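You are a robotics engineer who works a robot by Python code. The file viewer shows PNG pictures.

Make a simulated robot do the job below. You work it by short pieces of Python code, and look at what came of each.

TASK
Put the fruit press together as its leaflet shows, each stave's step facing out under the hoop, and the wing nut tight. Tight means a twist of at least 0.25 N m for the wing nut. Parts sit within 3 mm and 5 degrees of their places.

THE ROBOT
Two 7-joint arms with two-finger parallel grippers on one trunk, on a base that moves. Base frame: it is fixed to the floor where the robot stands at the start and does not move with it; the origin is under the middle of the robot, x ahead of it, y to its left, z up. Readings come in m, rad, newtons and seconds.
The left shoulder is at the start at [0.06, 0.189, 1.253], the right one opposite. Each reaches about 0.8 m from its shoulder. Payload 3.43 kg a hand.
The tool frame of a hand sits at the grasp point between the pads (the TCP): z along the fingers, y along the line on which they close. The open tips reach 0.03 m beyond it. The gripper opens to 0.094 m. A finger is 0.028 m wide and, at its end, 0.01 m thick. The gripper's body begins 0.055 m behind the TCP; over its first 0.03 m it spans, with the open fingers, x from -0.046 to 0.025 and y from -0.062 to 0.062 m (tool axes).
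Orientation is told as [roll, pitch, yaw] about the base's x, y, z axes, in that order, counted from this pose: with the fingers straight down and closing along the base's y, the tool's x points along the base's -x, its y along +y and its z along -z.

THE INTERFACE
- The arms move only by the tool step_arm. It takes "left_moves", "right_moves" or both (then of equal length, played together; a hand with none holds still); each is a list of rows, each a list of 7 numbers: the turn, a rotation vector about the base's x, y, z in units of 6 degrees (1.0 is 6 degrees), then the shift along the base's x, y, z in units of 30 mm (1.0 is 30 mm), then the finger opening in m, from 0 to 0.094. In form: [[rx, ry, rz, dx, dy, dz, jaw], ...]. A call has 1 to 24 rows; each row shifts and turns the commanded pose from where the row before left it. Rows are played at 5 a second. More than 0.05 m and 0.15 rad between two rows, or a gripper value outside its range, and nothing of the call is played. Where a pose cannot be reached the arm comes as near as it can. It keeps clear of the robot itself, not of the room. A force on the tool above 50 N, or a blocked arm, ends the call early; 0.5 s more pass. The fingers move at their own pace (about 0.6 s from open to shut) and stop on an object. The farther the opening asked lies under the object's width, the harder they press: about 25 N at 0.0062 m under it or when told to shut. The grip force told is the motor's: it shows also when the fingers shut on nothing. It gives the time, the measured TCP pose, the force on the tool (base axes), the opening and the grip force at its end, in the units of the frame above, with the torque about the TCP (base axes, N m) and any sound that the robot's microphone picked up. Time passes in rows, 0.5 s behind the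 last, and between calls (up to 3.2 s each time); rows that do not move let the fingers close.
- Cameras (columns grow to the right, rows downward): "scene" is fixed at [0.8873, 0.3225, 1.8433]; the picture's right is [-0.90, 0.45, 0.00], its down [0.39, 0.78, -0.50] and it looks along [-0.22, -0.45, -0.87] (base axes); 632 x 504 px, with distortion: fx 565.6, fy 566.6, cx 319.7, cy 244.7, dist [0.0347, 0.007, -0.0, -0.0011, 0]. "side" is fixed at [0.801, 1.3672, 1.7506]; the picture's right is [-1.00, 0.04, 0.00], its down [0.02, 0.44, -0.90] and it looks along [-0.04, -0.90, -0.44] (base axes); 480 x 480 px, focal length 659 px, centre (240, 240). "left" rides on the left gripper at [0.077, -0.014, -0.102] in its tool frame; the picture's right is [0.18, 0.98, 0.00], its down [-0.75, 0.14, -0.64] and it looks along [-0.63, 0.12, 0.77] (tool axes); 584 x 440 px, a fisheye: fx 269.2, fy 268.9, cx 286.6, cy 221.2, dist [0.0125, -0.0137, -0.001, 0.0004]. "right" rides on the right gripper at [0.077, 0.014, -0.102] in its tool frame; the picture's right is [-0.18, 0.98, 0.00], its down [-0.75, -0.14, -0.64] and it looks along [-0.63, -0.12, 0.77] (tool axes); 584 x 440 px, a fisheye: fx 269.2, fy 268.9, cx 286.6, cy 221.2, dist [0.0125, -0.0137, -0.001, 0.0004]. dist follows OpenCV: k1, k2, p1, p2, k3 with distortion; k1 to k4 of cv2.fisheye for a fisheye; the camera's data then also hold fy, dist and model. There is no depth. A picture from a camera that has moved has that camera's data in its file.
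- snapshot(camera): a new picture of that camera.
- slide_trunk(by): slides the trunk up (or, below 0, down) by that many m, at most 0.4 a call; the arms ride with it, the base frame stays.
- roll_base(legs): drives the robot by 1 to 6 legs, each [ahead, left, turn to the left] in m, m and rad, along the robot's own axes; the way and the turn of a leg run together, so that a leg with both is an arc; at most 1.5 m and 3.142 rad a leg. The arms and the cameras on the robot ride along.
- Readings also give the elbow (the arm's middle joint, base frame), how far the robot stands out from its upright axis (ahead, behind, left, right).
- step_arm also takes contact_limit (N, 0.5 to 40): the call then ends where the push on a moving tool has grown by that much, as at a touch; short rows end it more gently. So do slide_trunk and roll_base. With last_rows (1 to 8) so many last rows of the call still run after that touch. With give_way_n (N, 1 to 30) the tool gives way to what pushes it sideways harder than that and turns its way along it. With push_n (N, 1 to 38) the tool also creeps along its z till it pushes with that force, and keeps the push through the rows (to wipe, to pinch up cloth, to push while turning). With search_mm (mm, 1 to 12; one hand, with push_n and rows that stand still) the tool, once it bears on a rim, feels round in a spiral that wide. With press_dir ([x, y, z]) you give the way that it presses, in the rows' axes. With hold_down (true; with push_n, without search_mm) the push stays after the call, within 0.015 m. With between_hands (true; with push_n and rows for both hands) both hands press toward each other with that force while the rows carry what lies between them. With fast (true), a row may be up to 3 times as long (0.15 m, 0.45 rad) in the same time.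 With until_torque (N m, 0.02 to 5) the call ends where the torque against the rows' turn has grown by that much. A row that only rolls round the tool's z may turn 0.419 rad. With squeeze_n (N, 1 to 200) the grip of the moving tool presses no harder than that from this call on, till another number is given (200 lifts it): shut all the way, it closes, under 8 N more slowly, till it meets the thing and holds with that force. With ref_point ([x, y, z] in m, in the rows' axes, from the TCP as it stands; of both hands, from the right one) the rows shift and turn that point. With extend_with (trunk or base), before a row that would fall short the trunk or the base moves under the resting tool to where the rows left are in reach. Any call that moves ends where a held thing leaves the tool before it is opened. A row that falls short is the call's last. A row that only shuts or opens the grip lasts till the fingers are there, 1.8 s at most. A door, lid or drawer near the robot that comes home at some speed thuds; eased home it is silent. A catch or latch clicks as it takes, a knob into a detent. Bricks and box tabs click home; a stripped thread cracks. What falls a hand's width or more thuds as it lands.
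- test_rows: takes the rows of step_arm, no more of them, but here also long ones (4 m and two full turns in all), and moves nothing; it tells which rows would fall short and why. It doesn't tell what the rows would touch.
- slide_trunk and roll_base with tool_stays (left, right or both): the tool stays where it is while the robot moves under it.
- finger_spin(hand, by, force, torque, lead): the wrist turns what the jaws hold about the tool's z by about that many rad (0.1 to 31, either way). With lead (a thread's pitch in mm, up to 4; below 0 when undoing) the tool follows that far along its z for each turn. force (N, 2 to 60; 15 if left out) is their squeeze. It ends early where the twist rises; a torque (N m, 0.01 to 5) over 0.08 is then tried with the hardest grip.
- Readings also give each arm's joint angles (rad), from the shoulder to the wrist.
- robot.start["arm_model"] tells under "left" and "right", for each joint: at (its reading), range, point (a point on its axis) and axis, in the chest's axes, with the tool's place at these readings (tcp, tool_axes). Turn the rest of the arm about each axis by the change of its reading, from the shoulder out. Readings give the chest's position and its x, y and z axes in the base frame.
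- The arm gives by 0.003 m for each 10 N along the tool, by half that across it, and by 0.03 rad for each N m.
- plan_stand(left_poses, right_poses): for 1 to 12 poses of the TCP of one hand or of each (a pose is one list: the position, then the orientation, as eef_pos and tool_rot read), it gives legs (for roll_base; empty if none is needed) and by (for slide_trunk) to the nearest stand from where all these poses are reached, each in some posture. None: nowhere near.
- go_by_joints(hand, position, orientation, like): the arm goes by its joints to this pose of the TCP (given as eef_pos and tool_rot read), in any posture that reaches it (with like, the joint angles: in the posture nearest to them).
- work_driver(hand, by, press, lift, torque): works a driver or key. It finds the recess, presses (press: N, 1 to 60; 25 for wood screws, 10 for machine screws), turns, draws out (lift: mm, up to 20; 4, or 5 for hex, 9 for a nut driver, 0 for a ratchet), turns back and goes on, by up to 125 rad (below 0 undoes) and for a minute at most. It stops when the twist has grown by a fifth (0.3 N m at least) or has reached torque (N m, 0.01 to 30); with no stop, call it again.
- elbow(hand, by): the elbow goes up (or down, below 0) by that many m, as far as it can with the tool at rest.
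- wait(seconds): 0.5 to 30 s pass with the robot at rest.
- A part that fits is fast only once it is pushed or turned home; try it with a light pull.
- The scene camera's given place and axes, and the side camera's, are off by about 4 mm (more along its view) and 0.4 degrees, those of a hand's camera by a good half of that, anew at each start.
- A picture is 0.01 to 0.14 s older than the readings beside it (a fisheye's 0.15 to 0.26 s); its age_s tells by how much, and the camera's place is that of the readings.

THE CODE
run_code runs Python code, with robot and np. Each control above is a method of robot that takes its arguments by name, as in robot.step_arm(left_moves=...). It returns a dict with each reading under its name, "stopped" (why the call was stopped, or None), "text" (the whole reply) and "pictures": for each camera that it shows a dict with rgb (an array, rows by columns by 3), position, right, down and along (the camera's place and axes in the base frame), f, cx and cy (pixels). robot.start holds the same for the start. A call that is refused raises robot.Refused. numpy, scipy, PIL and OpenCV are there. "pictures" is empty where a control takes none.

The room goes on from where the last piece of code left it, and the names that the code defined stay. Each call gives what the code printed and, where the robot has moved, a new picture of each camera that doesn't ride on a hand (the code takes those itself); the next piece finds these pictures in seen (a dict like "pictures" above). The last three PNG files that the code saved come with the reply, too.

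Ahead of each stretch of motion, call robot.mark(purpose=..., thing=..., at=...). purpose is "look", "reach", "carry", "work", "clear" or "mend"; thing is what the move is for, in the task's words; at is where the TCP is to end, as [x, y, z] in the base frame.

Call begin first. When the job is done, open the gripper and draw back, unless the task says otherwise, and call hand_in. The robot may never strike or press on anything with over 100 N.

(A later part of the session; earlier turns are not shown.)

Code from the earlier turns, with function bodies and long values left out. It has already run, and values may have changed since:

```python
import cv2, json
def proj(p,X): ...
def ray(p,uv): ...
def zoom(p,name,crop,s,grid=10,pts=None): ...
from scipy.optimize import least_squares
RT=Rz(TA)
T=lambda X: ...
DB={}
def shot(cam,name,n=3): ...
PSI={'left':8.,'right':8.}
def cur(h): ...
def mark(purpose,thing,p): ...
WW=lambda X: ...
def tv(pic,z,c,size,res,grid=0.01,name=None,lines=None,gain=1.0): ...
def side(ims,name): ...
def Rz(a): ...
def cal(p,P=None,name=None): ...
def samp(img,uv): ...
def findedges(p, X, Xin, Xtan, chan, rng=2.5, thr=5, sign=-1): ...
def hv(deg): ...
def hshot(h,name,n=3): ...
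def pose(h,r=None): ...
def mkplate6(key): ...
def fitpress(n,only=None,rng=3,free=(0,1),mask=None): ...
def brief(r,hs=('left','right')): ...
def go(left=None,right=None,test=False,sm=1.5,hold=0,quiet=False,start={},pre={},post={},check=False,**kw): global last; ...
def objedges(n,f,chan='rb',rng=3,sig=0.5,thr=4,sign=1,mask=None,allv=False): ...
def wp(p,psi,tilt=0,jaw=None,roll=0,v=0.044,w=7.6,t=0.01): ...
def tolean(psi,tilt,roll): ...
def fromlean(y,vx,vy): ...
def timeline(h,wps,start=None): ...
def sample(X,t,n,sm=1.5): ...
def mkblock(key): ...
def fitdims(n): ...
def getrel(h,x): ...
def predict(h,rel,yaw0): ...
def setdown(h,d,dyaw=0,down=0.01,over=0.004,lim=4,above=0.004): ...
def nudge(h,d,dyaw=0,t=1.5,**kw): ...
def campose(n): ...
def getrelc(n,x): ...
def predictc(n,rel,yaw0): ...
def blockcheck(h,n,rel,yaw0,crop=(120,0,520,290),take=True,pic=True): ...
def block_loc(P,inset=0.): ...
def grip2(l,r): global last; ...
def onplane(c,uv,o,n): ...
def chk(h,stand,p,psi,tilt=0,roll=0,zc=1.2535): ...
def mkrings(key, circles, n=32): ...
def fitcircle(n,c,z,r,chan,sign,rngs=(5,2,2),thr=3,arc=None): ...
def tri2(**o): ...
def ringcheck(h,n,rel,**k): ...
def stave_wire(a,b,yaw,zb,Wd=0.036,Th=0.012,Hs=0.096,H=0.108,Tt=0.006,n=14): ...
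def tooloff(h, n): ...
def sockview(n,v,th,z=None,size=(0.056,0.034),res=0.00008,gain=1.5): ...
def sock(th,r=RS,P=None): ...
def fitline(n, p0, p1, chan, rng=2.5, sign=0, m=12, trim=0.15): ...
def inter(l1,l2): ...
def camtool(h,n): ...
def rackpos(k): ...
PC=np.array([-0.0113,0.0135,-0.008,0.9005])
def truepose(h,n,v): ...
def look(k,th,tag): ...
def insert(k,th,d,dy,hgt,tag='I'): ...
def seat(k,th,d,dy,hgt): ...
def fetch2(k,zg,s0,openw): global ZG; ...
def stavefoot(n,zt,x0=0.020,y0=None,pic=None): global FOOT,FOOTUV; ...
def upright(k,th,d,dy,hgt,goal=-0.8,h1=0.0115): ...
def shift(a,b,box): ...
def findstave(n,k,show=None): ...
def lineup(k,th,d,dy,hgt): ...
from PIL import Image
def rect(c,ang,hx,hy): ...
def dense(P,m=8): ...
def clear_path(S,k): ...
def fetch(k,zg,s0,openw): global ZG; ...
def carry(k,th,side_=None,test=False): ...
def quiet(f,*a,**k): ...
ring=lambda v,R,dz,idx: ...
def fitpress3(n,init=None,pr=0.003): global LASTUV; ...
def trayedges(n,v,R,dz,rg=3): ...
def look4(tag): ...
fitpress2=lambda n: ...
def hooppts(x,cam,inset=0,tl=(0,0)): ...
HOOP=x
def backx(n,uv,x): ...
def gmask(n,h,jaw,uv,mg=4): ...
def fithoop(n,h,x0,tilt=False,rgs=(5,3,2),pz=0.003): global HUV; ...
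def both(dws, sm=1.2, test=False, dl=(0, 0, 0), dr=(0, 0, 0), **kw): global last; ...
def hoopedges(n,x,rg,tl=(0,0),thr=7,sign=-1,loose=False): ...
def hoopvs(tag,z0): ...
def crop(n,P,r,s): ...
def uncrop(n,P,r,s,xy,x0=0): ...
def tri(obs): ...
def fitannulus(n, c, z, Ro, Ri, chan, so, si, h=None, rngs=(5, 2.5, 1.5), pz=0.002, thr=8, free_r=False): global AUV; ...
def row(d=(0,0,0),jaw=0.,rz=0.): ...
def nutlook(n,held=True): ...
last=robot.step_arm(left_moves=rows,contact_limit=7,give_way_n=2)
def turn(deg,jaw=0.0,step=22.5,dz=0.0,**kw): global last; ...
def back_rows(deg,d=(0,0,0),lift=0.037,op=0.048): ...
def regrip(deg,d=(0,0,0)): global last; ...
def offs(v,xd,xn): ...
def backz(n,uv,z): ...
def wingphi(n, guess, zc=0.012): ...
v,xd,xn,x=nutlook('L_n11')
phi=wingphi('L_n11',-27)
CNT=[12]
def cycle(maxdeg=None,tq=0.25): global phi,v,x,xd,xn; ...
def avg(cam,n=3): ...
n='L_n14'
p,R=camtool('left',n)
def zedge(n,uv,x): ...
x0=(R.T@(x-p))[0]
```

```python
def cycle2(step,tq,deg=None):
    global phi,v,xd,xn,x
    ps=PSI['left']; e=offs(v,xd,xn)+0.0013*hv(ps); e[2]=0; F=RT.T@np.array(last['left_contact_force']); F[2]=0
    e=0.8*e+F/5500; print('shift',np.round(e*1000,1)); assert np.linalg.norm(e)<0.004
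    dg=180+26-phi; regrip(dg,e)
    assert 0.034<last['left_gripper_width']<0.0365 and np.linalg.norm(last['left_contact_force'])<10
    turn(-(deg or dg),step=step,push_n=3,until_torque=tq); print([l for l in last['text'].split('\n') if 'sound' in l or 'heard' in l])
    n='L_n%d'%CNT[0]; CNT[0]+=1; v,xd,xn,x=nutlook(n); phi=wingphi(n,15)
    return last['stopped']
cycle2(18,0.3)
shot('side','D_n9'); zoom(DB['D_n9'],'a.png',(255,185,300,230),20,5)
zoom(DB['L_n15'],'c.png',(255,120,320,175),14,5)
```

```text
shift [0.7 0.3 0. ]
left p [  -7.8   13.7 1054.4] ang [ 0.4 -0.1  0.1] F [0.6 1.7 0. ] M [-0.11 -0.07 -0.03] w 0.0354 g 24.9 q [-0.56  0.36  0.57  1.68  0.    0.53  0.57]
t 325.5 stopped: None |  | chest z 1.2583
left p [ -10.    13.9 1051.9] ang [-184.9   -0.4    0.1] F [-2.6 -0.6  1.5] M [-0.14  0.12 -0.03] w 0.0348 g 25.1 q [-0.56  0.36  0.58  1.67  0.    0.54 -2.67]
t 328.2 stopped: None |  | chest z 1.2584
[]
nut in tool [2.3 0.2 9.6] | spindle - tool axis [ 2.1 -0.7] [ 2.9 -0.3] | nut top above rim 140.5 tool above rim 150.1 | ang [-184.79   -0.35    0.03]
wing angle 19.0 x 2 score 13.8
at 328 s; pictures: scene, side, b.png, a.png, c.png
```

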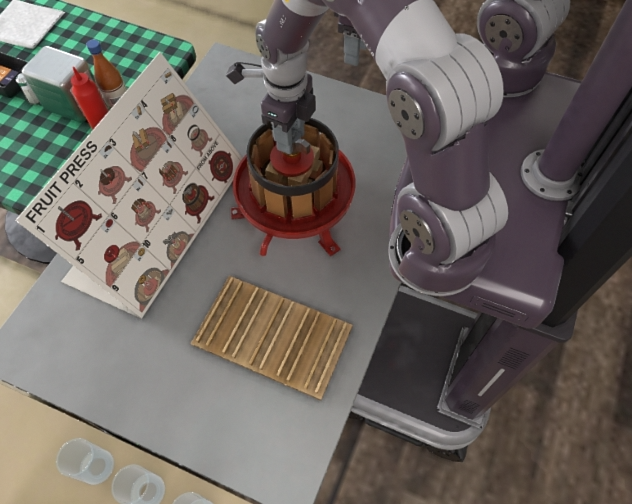

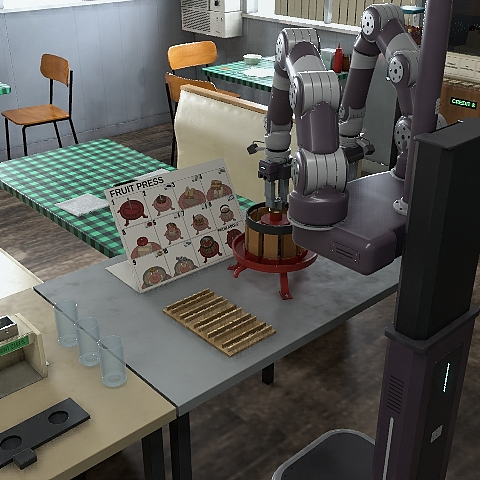

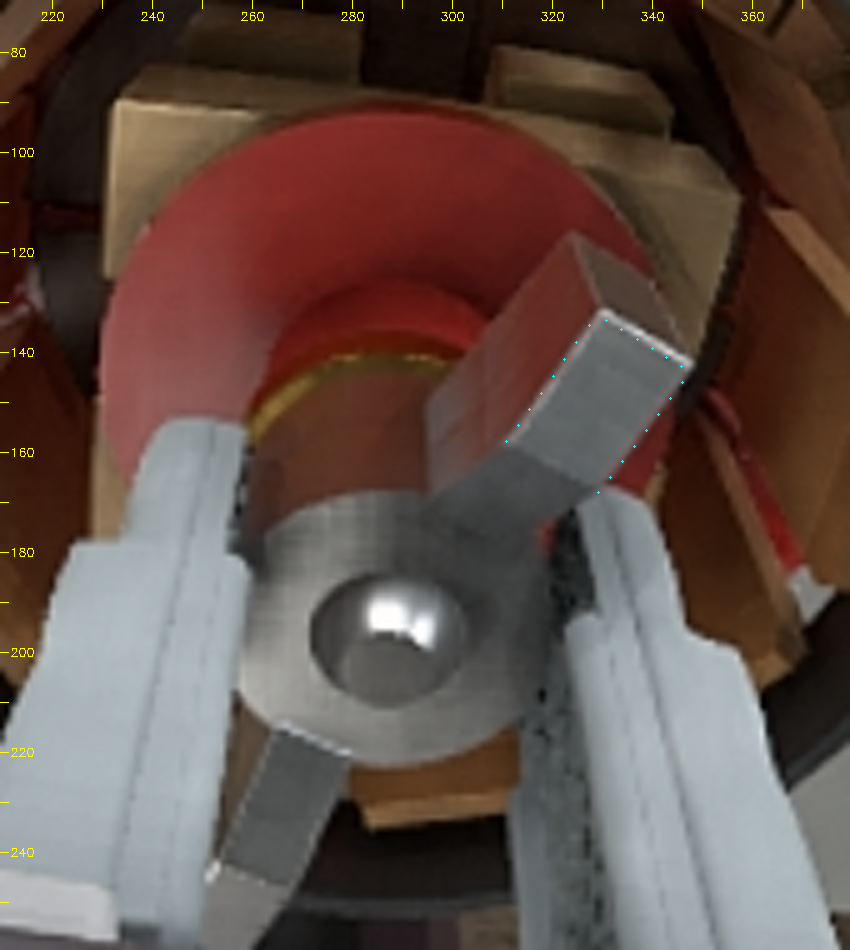

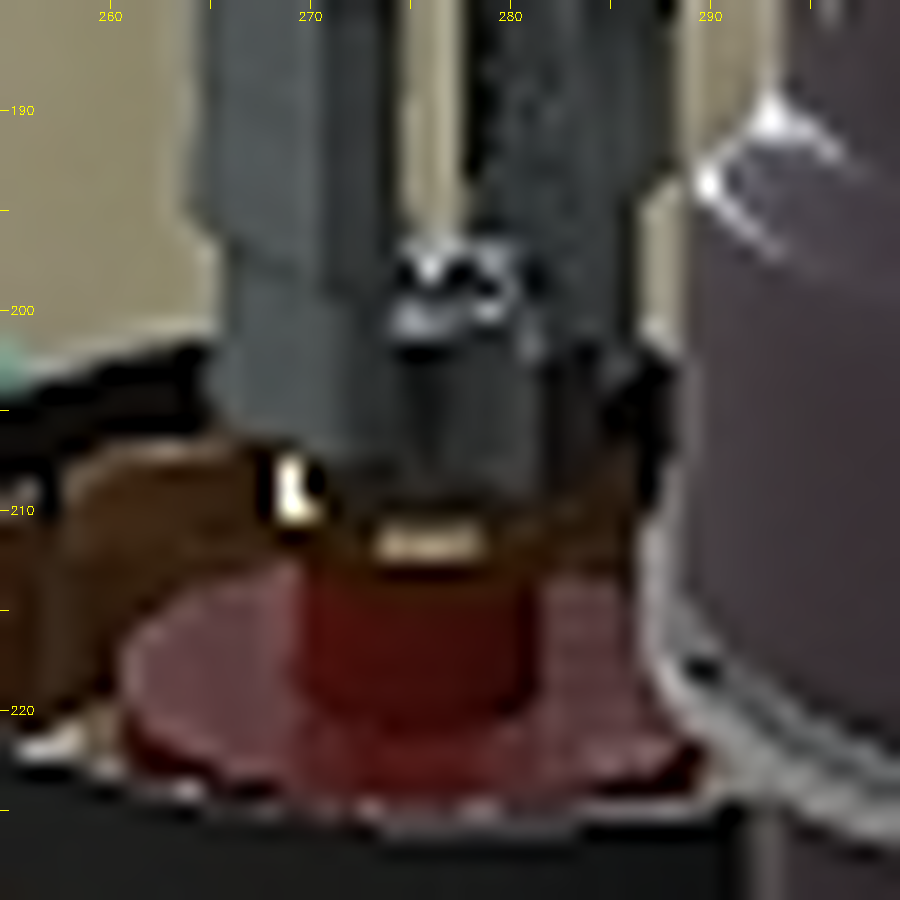

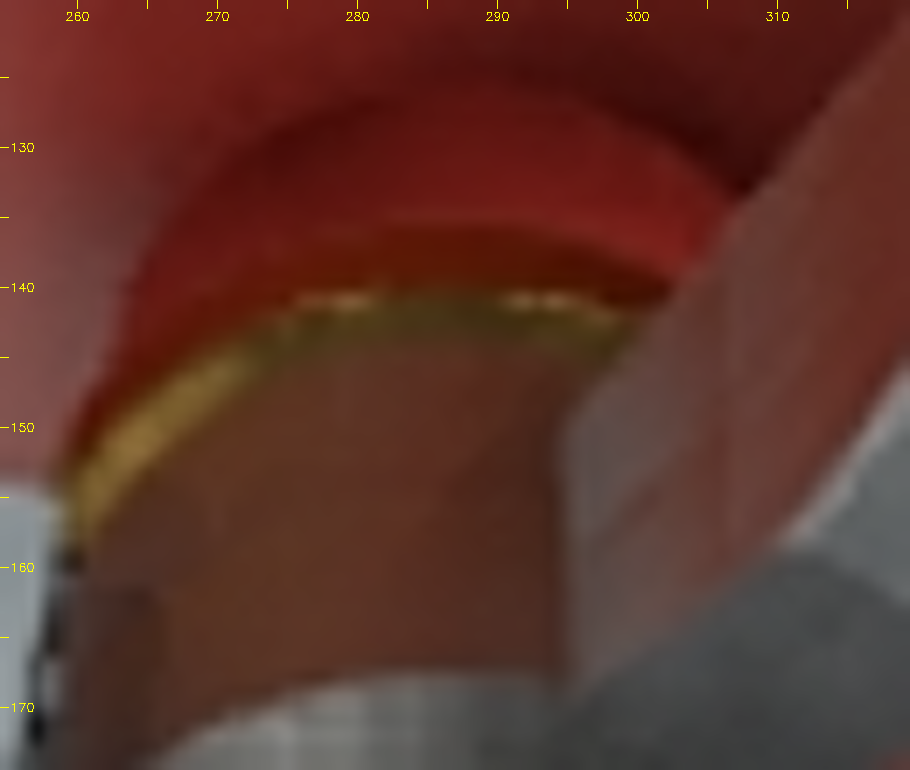

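```python
ps=PSI['left']; e=offs(v,xd,xn)+0.0013*hv(ps); e[2]=0; F=RT.T@np.array(last['left_contact_force']); F[2]=0
e=0.8*e+F/5500; e[2]=0.002; print('shift',np.round(e*1000,1))
dg=180+26-phi; regrip(dg,e); M0=np.array(last['left_wrist_torque'])
assert 0.034<last['left_gripper_width']<0.0365 and np.linalg.norm(last['left_contact_force'])<10
turn(-dg,step=10,push_n=2,until_torque=0.35); print(last['text'][:420]); print(last['text'][-250:])
n='L_n16'; v,xd,xn,x=nutlook(n); phi=wingphi(n,10); zoom(DB[n],'c.png',(255,120,320,175),14,5)
```

```text
shift [ 0.4 -0.4  2. ]
left p [  -8.1   13.6 1054. ] ang [ 2.7 -0.2 -0. ] F [-1.   0.5  0.1] M [-0.01 -0.02  0.03] w 0.0354 g 24.9 q [-0.56  0.36  0.57  1.68  0.    0.52  0.61]
t 332.3 stopped: None |  | chest z 1.2584
left p [  -9.8   14.4 1052.4] ang [-70.9  -0.1   0.1] F [-2.5  1.4  0.3] M [ 0.01  0.02 -0.06] w 0.0351 g 24.0 q [-0.56  0.36  0.57  1.68  0.    0.53 -0.68]
t 334.6 stopped: stopped in row 9 (left hand): the torque grew by the amount asked; the commanded pose is now the measured one |  | chest z 1.2579
t: 334.6
left_eef_pos: [0.6356, -0.305, 1.0524]
left_tool_rot: [-0.002, -0.002, -2.102]
left_contact_force: [-0.5, 2.8, 0.3]
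left_wrist_torque: [0.02, 0.01, -0.06]
left_gripper_width: 0.0351
left_grasp_force: 24.0
left_joint angles: [-0.562, 0.363, 0.574, 1.676, 0.005, 0.529, -0.679]
left_elbow: [0.6114, -0.138, 1.4715]
right_eef_pos: [0.4153, -0.4583, 1.0396]
right_tool_rot: [0.004, -0.002, -0.868]
right_contact_for
, 0.325]
chest position: [0.399, -0.0148, 1.2579]
chest axes: [[0.6496, -0.7603, -0.0009], [0.7603, 0.6496, 0.0006], [0.0001, -0.0011, 1.0]]
stopped in row 9 (left hand): the torque grew by the amount asked; the commanded pose is now the measured one
nut in tool [ 3.4  0.1 10.3] | spindle - tool axis [-0.4  2.5] [-0.1  3.1] | nut top above rim 139.7 tool above rim 150.0 | ang [-70.94  -0.13   0.1 ]
wing angle 11.0 x 4 score 14.0
at 335 s; pictures: scene, side, b.png, c.png
```

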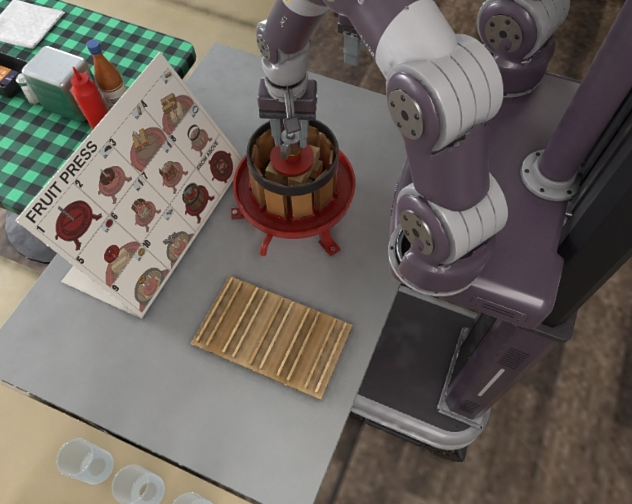

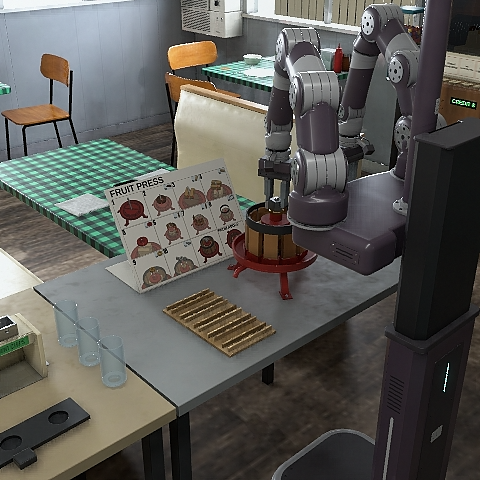

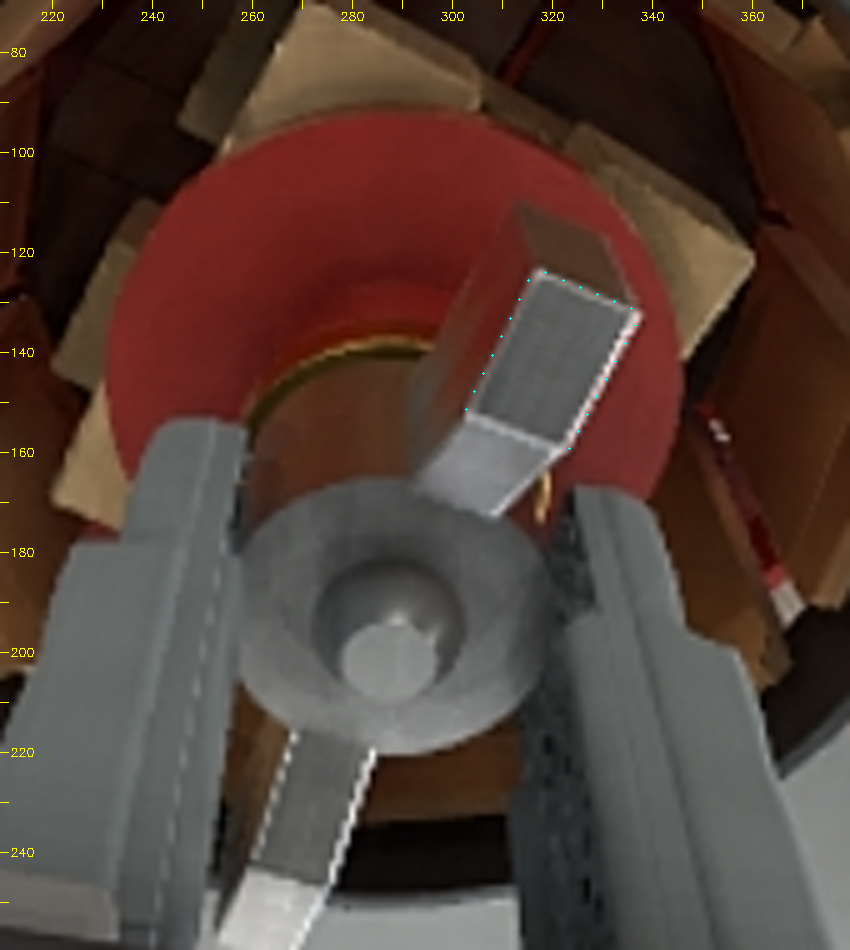

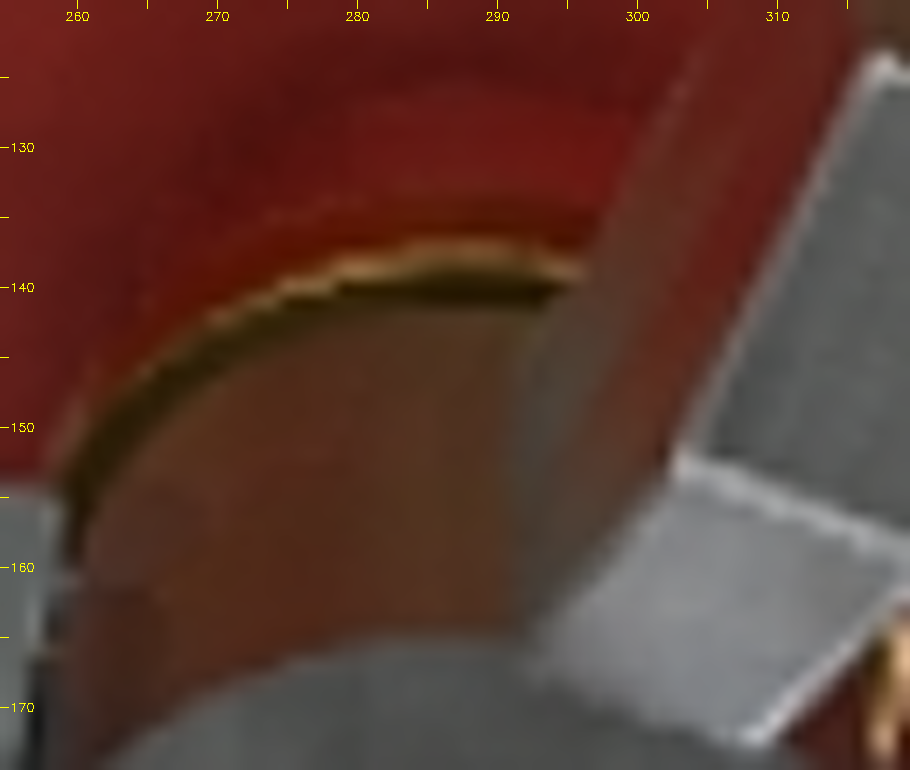

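```python
a0=cur('left')[3]-phi
rows=[row(rz=-0.7)]*8
last=robot.step_arm(left_moves=rows,until_torque=0.6); brief(last,['left']); print(last['left_wrist_torque'])
n='L_n17'; v,xd,xn,x=nutlook(n); phi=wingphi(n,8); print('nut angle',a0,cur('left')[3]-phi)
```

```text
left p [ -10.2   13.  1050.7] ang [-76.   -0.1   0.1] F [-3.4 -1.4 -0.4] M [-0.02  0.02  0.38] w 0.0357 g 25.1 q [-0.56  0.36  0.57  1.67  0.    0.53 -0.77]
t 336.9 stopped: None |  | chest z 1.2579
[0.0, 0.03, 0.38]
nut in tool [ 3.9  0.1 10.2] | spindle - tool axis [-0.3  3.5] [0.1 3.6] | nut top above rim 140.3 tool above rim 150.5 | ang [-76.    -0.09   0.12]
wing angle 8.0 x 5 score 13.8
nut angle -81.88812996097953 -83.98745433764383
at 337 s; pictures: scene, side, b.png
```

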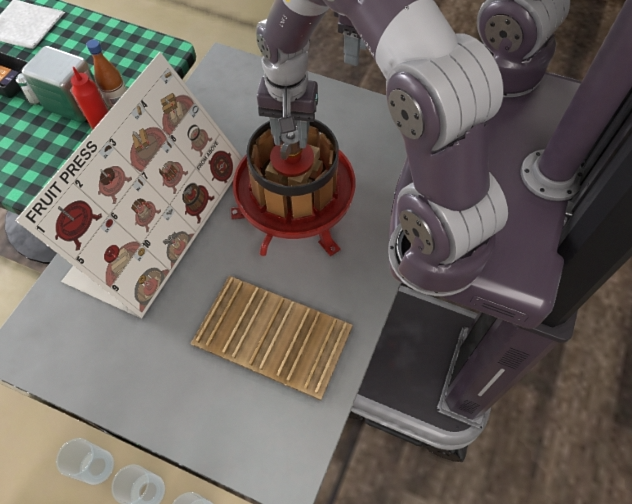

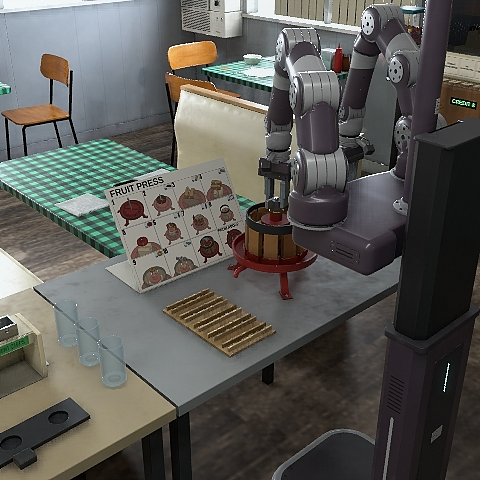

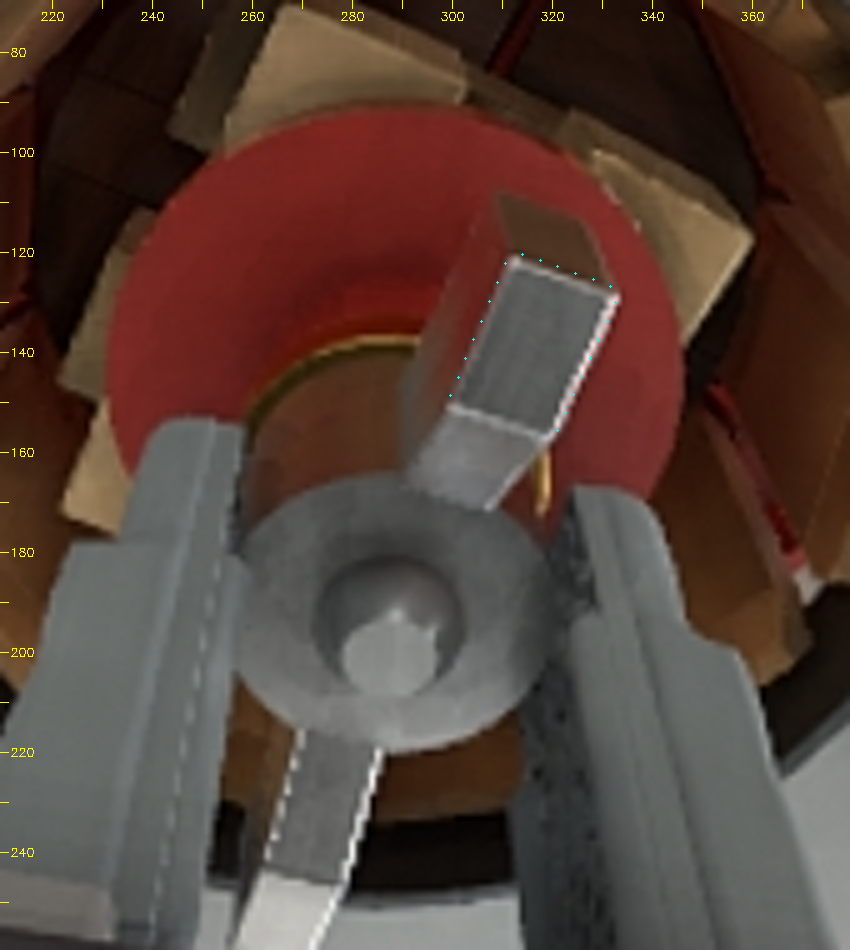

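```python
c=cur('left'); tgt=(-0.105,0.04,1.18)
w=[wp(c[:3]+[0,0,0.05],c[3],0,v=0.028),wp((-0.035,0.02,1.145),c[3]+8,0),wp(tgt,-50,0,0.06,v=0.035)]
mark('clear','wing nut',tgt)
go(w,None,check=True,pre={'left':0.052},sm=1.2)
hshot('left','L_f'); hshot('right','R_f'); shot('scene','S_f',5); shot('side','D_f',5)
zoom(DB['S_f'],'a.png',(225,100,365,260),6,20); zoom(DB['D_f'],'b.png',(225,175,325,305),8,20)
Image.fromarray(DB['L_f']['rgb']).resize((1168,880),Image.LANCZOS).save('c.png')
```

```text
left p [-104.5   38.1 1178.1] ang [-50.5  -0.1  -0.3] F [ 0.5 -0.3  0.2] M [0.02 0.01 0.  ] w 0.059 g 0.0 q [-0.67 -0.1   0.43  2.06 -0.    0.75 -0.21]
t 339.7 stopped: None |  | chest z 1.2611
  err left [ 0.5 -1.9 -1.9 -0.5 -0.1 -0.3] 7 rows
at 340 s; pictures: scene, side, a.png, b.png, c.png
```

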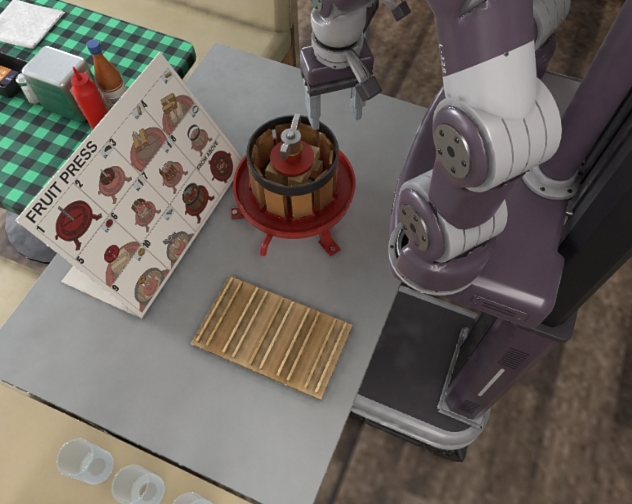

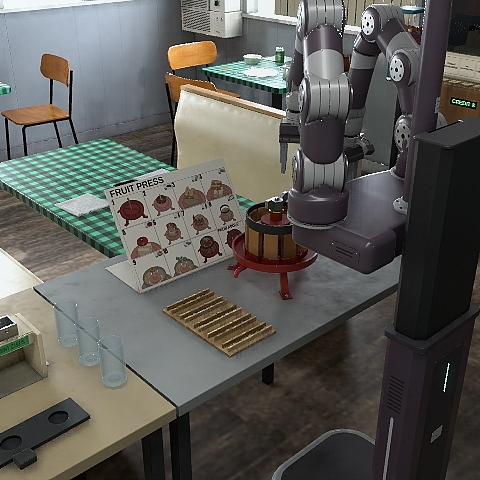

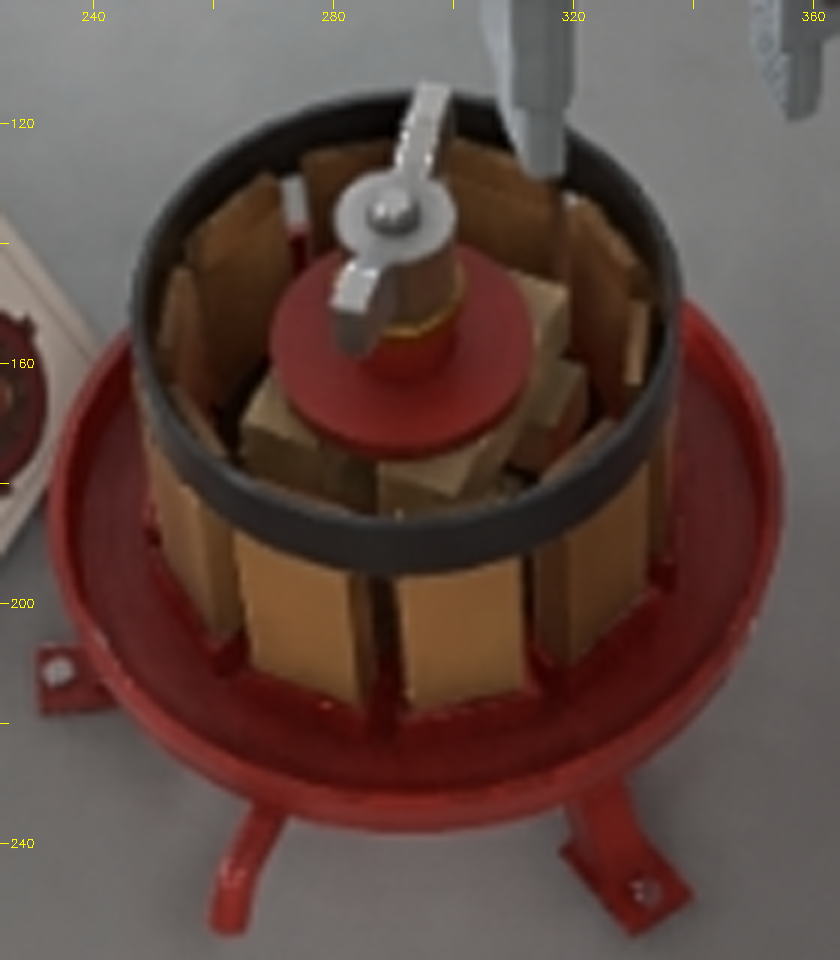

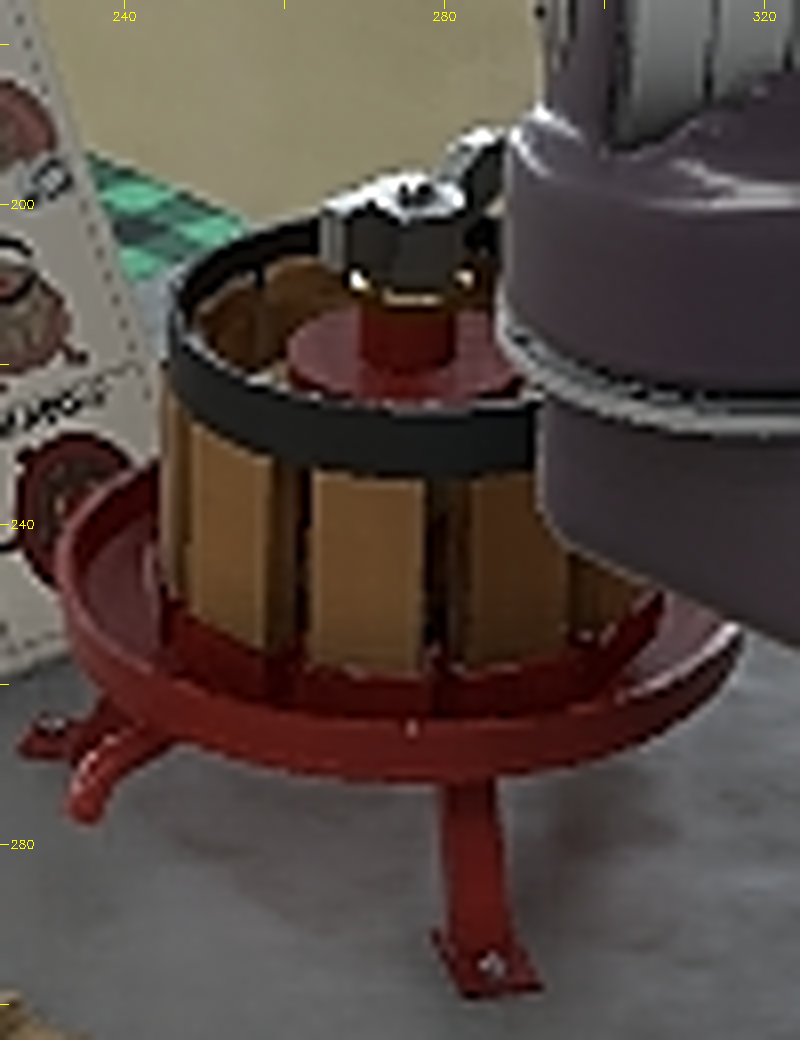

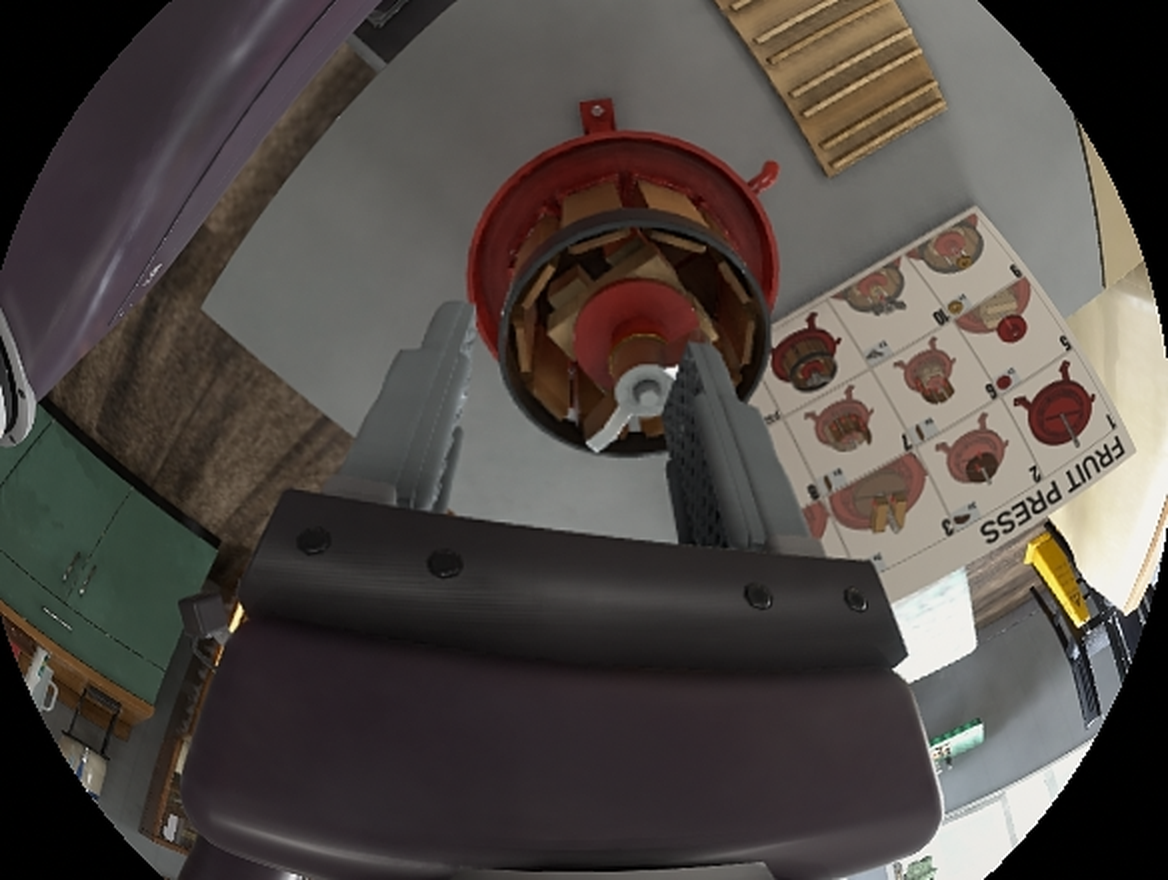

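```python
obs=[]
for n in['L_w4','L_n4','L_n5','L_n7','L_n8','L_n10','L_n14','L_f','S_f']:
    v=quiet(fitpress3,n,pr=0.0005); c=cal(n); cam=T(c['position']); x0=np.r_[v[0],v[1],v[3]+0.073,HOOP[3:]]
    idx,uv,nr=hoopedges(n,x0,4); ok=idx<72
    if n[0]=='L': ok&=gmask(n,'left',DB[n]['w'],uv)
    obs.append((n,c,cam,v,idx[ok],uv[ok],nr[ok]))
def res(q): return np.concatenate([((proj(c,WW(hooppts(np.r_[v[0]+q[0],v[1]+q[1],v[3]+q[2],HOOP[3:]],cam,0,q[3:])[0][i]))-uv)*nr).sum(1) for n,c,cam,v,i,uv,nr in obs])
r=least_squares(res,[0,0,0.073,0,0],loss='cauchy',f_scale=0.4,x_scale=1e-3)
print('hoop off axis mm',np.round(r.x[:2]*1000,1),'bottom above rim',round(r.x[2]*1000,1),'tilt deg',np.round(np.degrees(r.x[3:]),2),[len(o[4]) for o in obs],np.median(np.abs(r.fun)))
ims=[]
for n in('L_h5','L_w4','L_n14'):
    v=quiet(fitpress3,n,pr=0.0005); L=[(v[0]+s*0.025+u*0.014,v[1]+t) for s in(-1,1) for u in(-1,1) for t in np.linspace(-.045,.045,10)]
    ims.append(tv(n,0.9715+v[3]-0.9005,v,0.18,0.00045,lines=np.array(L),gain=1.3))
side(ims,'a.png')
side([DB['S0']['rgb'],DB['S_f']['rgb']],'b.png'); side([DB['D0']['rgb'],DB['D_f']['rgb']],'c.png')
```

```text
hoop off axis mm [-1.2 -1. ] bottom above rim 73.2 tilt deg [ 0.07 -0.2 ] [40, 27, 30, 31, 34, 29, 30, 39, 51] 0.3209283296496351
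at 340 s; pictures: a.png, b.png, c.png
```

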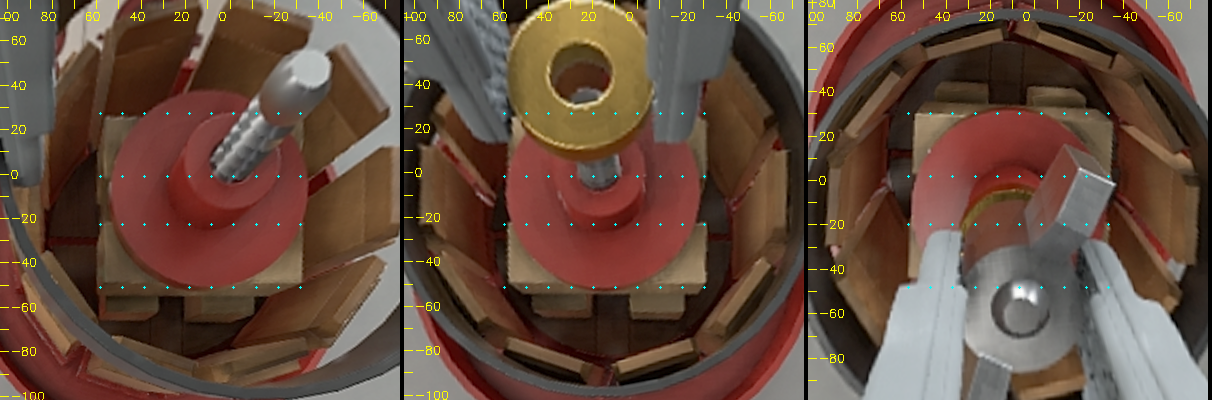

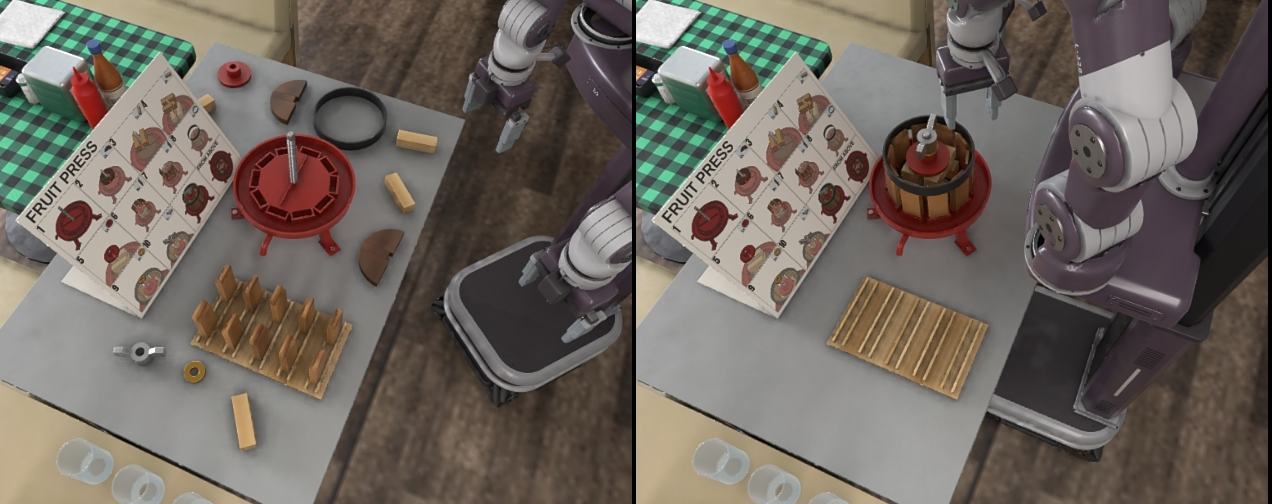

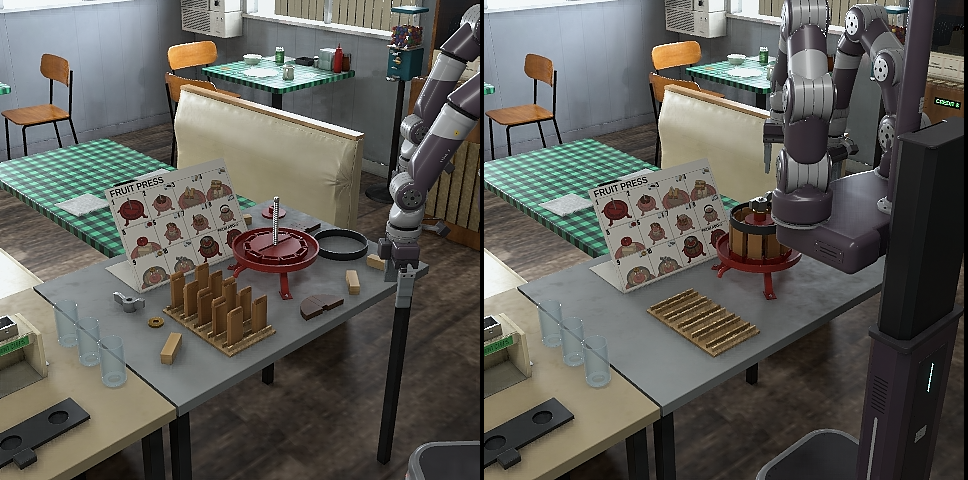

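```python
ims=[]
for n in('L_n14','L_n17'):
    v=quiet(fitpress3,n,pr=0.0005); L=[(s*0.025+u*0.014,t) for s in(-1,1) for u in(-1,1) for t in np.linspace(-.0448,.0448,10)]; L=np.array(L)@Rz(PC[2])[:2,:2].T+v[:2]
    ims.append(tv(n,0.9715+v[3]-0.9005,v,0.13,0.00022,lines=L,gain=1.3))
side(ims,'a.png')
side([cv2.resize(DB[n]['rgb'][125:200,255:330],None,fx=8,fy=8,interpolation=cv2.INTER_CUBIC) for n in('S_h7','S_f')],'b.png')
print(cur('left'),cur('right'),last['left_gripper_width'],last['right_gripper_width'])
```

```text
[ -0.1045   0.0381   1.1781 -50.5481  -0.1146  -0.2865   0.06  ] [-0.036  -0.2531  1.0395 -0.1851 -0.1146 -0.2292  0.04  ] 0.059 0.0399
at 340 s; pictures: a.png, b.png
```

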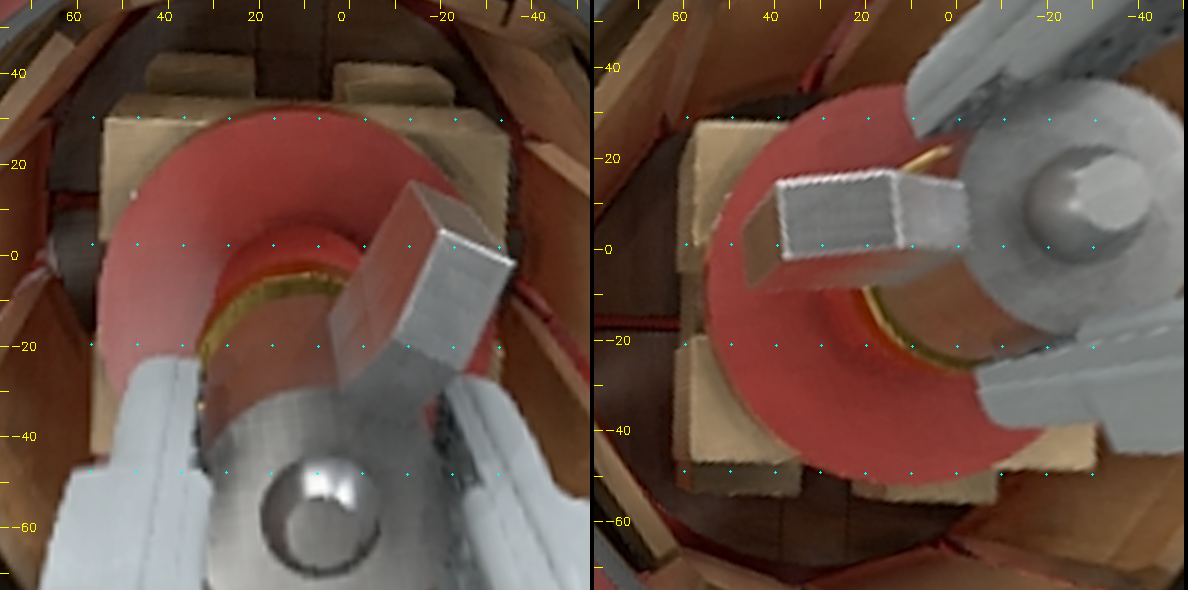

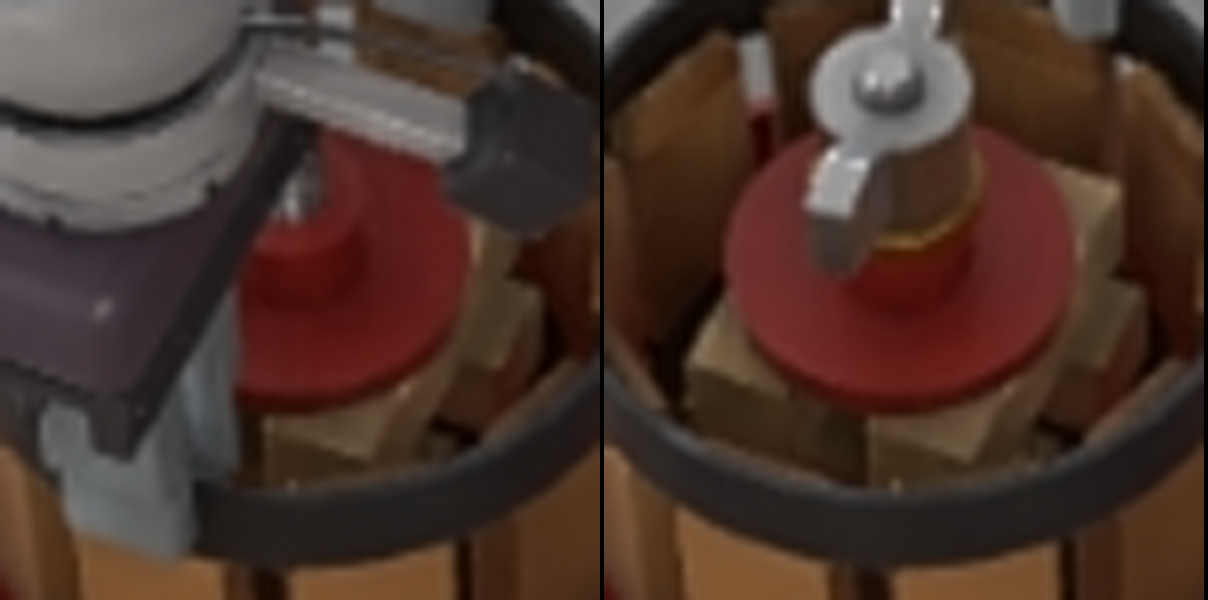

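```python
def blkpts(b,dim,v,inset=0.):
    # b: offset a, offset b, yaw (press frame), long axis along b if yaw=0 ; dim: half length, half width, top above rim
    hl,hw,z=dim; t=np.linspace(-.93,.93,24); u=np.linspace(-.75,.75,8)
    loc=np.r_[np.c_[np.full(24,hw-inset),t*hl],np.c_[np.full(24,-hw+inset),t*hl],np.c_[u*hw,np.full(8,hl-inset)],np.c_[u*hw,np.full(8,-hl+inset)]]
    P=(loc@Rz(b[2])[:2,:2].T+b[:2])@Rz(v[2])[:2,:2].T+v[:2]; return np.c_[P,np.full(len(P),v[3]+z)]
def blkedges(n,b,dim,v,rg):
    c=cal(n); cam=T(c['position']); X=blkpts(b,dim,v); Xin=blkpts(b,dim,v,0.001); d=Xin-X; rgb=DB[n]['rgb'].astype(float)
    ok,uv,nr=findedges(c,X,Xin,X+np.cross(d,[0,0,1.]),rgb[...,1],rg,7,1); ok&=((cam-X)*d).sum(1)>0
    i=np.stack([samp(rgb[...,j],uv+nr*2.2) for j in range(3)],1); o=np.stack([samp(rgb[...,j],uv-nr*2.2) for j in range(3)],1)
    ok&=(i[:,1]/i[:,0]>0.72)&(i[:,2]/i[:,0]<0.68)&(i[:,2]/i[:,0]>0.36)&(o[:,1]<i[:,1]-10)&~((o[:,0]>2.1*o[:,1])&(np.abs(o[:,1]-o[:,2])<10)&(o[:,0]>75))
    # drop what the red plate hides
    s=(v[3]+0.081-cam[2])/(X[:,2]-cam[2]); Q=cam+(X-cam)*s[:,None]; ok&=np.linalg.norm(Q[:,:2]-v[:2],axis=1)>0.0445; ok&=np.linalg.norm(X[:,:2]-v[:2],axis=1)>0.0445
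    idx=np.where(ok)[0]; return idx,uv[idx],nr[idx]
pics=['HR2','JR2','HL3','JL3','HL2','JL2','IL2','HL0','JL0','HL4','JL4','L_h5','L_w4','L_w5','L_n4','L_n5','L_n6','L_n7','L_n8','L_n10','L_n11','L_n13','L_n14','L_n15','L_n16','L_n17','L_f']
VP={n:quiet(fitpress3,n,pr=0.0005) for n in pics}
def fitblocks(pics,q0,fixdim=False):
    q=q0.copy()
    for rg in(4,2.5,2):
        E={(n,k):blkedges(n,q[3*k:3*k+3],q[6:],VP[n],rg) for n in pics for k in(0,1)}
        def res(q): return np.r_[np.concatenate([((proj(cal(n),WW(blkpts(q[3*k:3*k+3],q[6:],VP[n])[e[0]]))-e[1])*e[2]).sum(1) for (n,k),e in E.items() if len(e[0])]),np.repeat((q[6:]-q0[6:])/(0.0001 if fixdim else 0.004)*0.4,9)/3]
        r=least_squares(res,q,loss='cauchy',f_scale=0.5,x_scale=1e-3); q=r.x
    cnt=[[sum(((e[0]>=lo)&(e[0]<hi)).sum() for (n,k),e in E.items() if k==kk) for lo,hi in((0,24),(24,48),(48,56),(56,64))] for kk in(0,1)]
    print('far',np.round(q[:2]*1e3,1),round(np.degrees(q[2]),2),'near',np.round(q[3:5]*1e3,1),round(np.degrees(q[5]),2),'dim',np.round(q[6:]*1e3,1),np.array(cnt).tolist(),round(np.median(np.abs(r.fun)),2)); return q,E
q0=np.array([0.025,0,0,-0.025,0,0,0.0447,0.014,0.071])
q,E=fitblocks(pics,q0); fitblocks(pics[:12],q,True); _=fitblocks(pics[-6:],q,True)
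ims=[]
for n in('L_n5','L_n17'):
    ims.append(tv(n,q[8]+VP[n][3],VP[n],0.13,0.00022,lines=np.r_[blkpts(q[:3],q[6:],VP[n]),blkpts(q[3:6],q[6:],VP[n])][:,:2],gain=1.3))
side(ims,'a.png')
```

```text
far [24.8 -1.1] 0.29 near [-23.9  -1.3] -0.04 dim [44.6 12.8 70.8] [[64, 0, 61, 76], [0, 33, 49, 63]] 0.31
far [24.8 -0.9] 0.21 near [-24.1  -1.5] -0.45 dim [44.7 12.7 70.7] [[47, 0, 4, 25], [1, 3, 11, 25]] 0.11
far [24.2 -1.7] -1.63 near [-24.5  -0.1] -0.99 dim [44.7 12.8 70.9] [[8, 0, 22, 22], [0, 10, 17, 13]] 0.19
at 340 s; pictures: a.png
```

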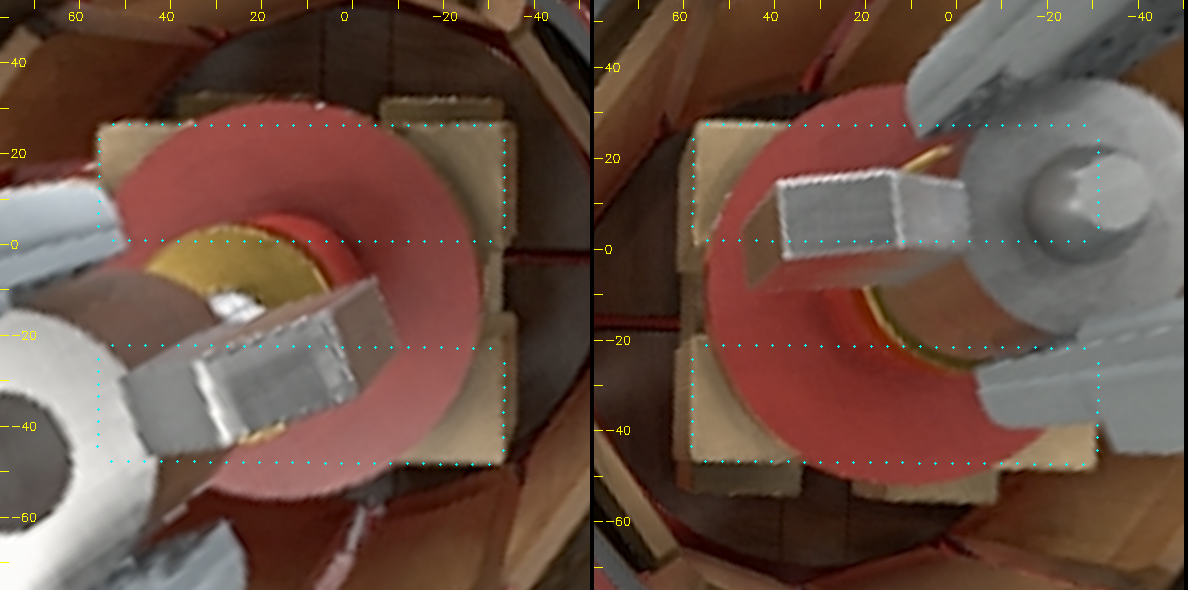

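Request:
hand_in()

```text
Handed in.
```

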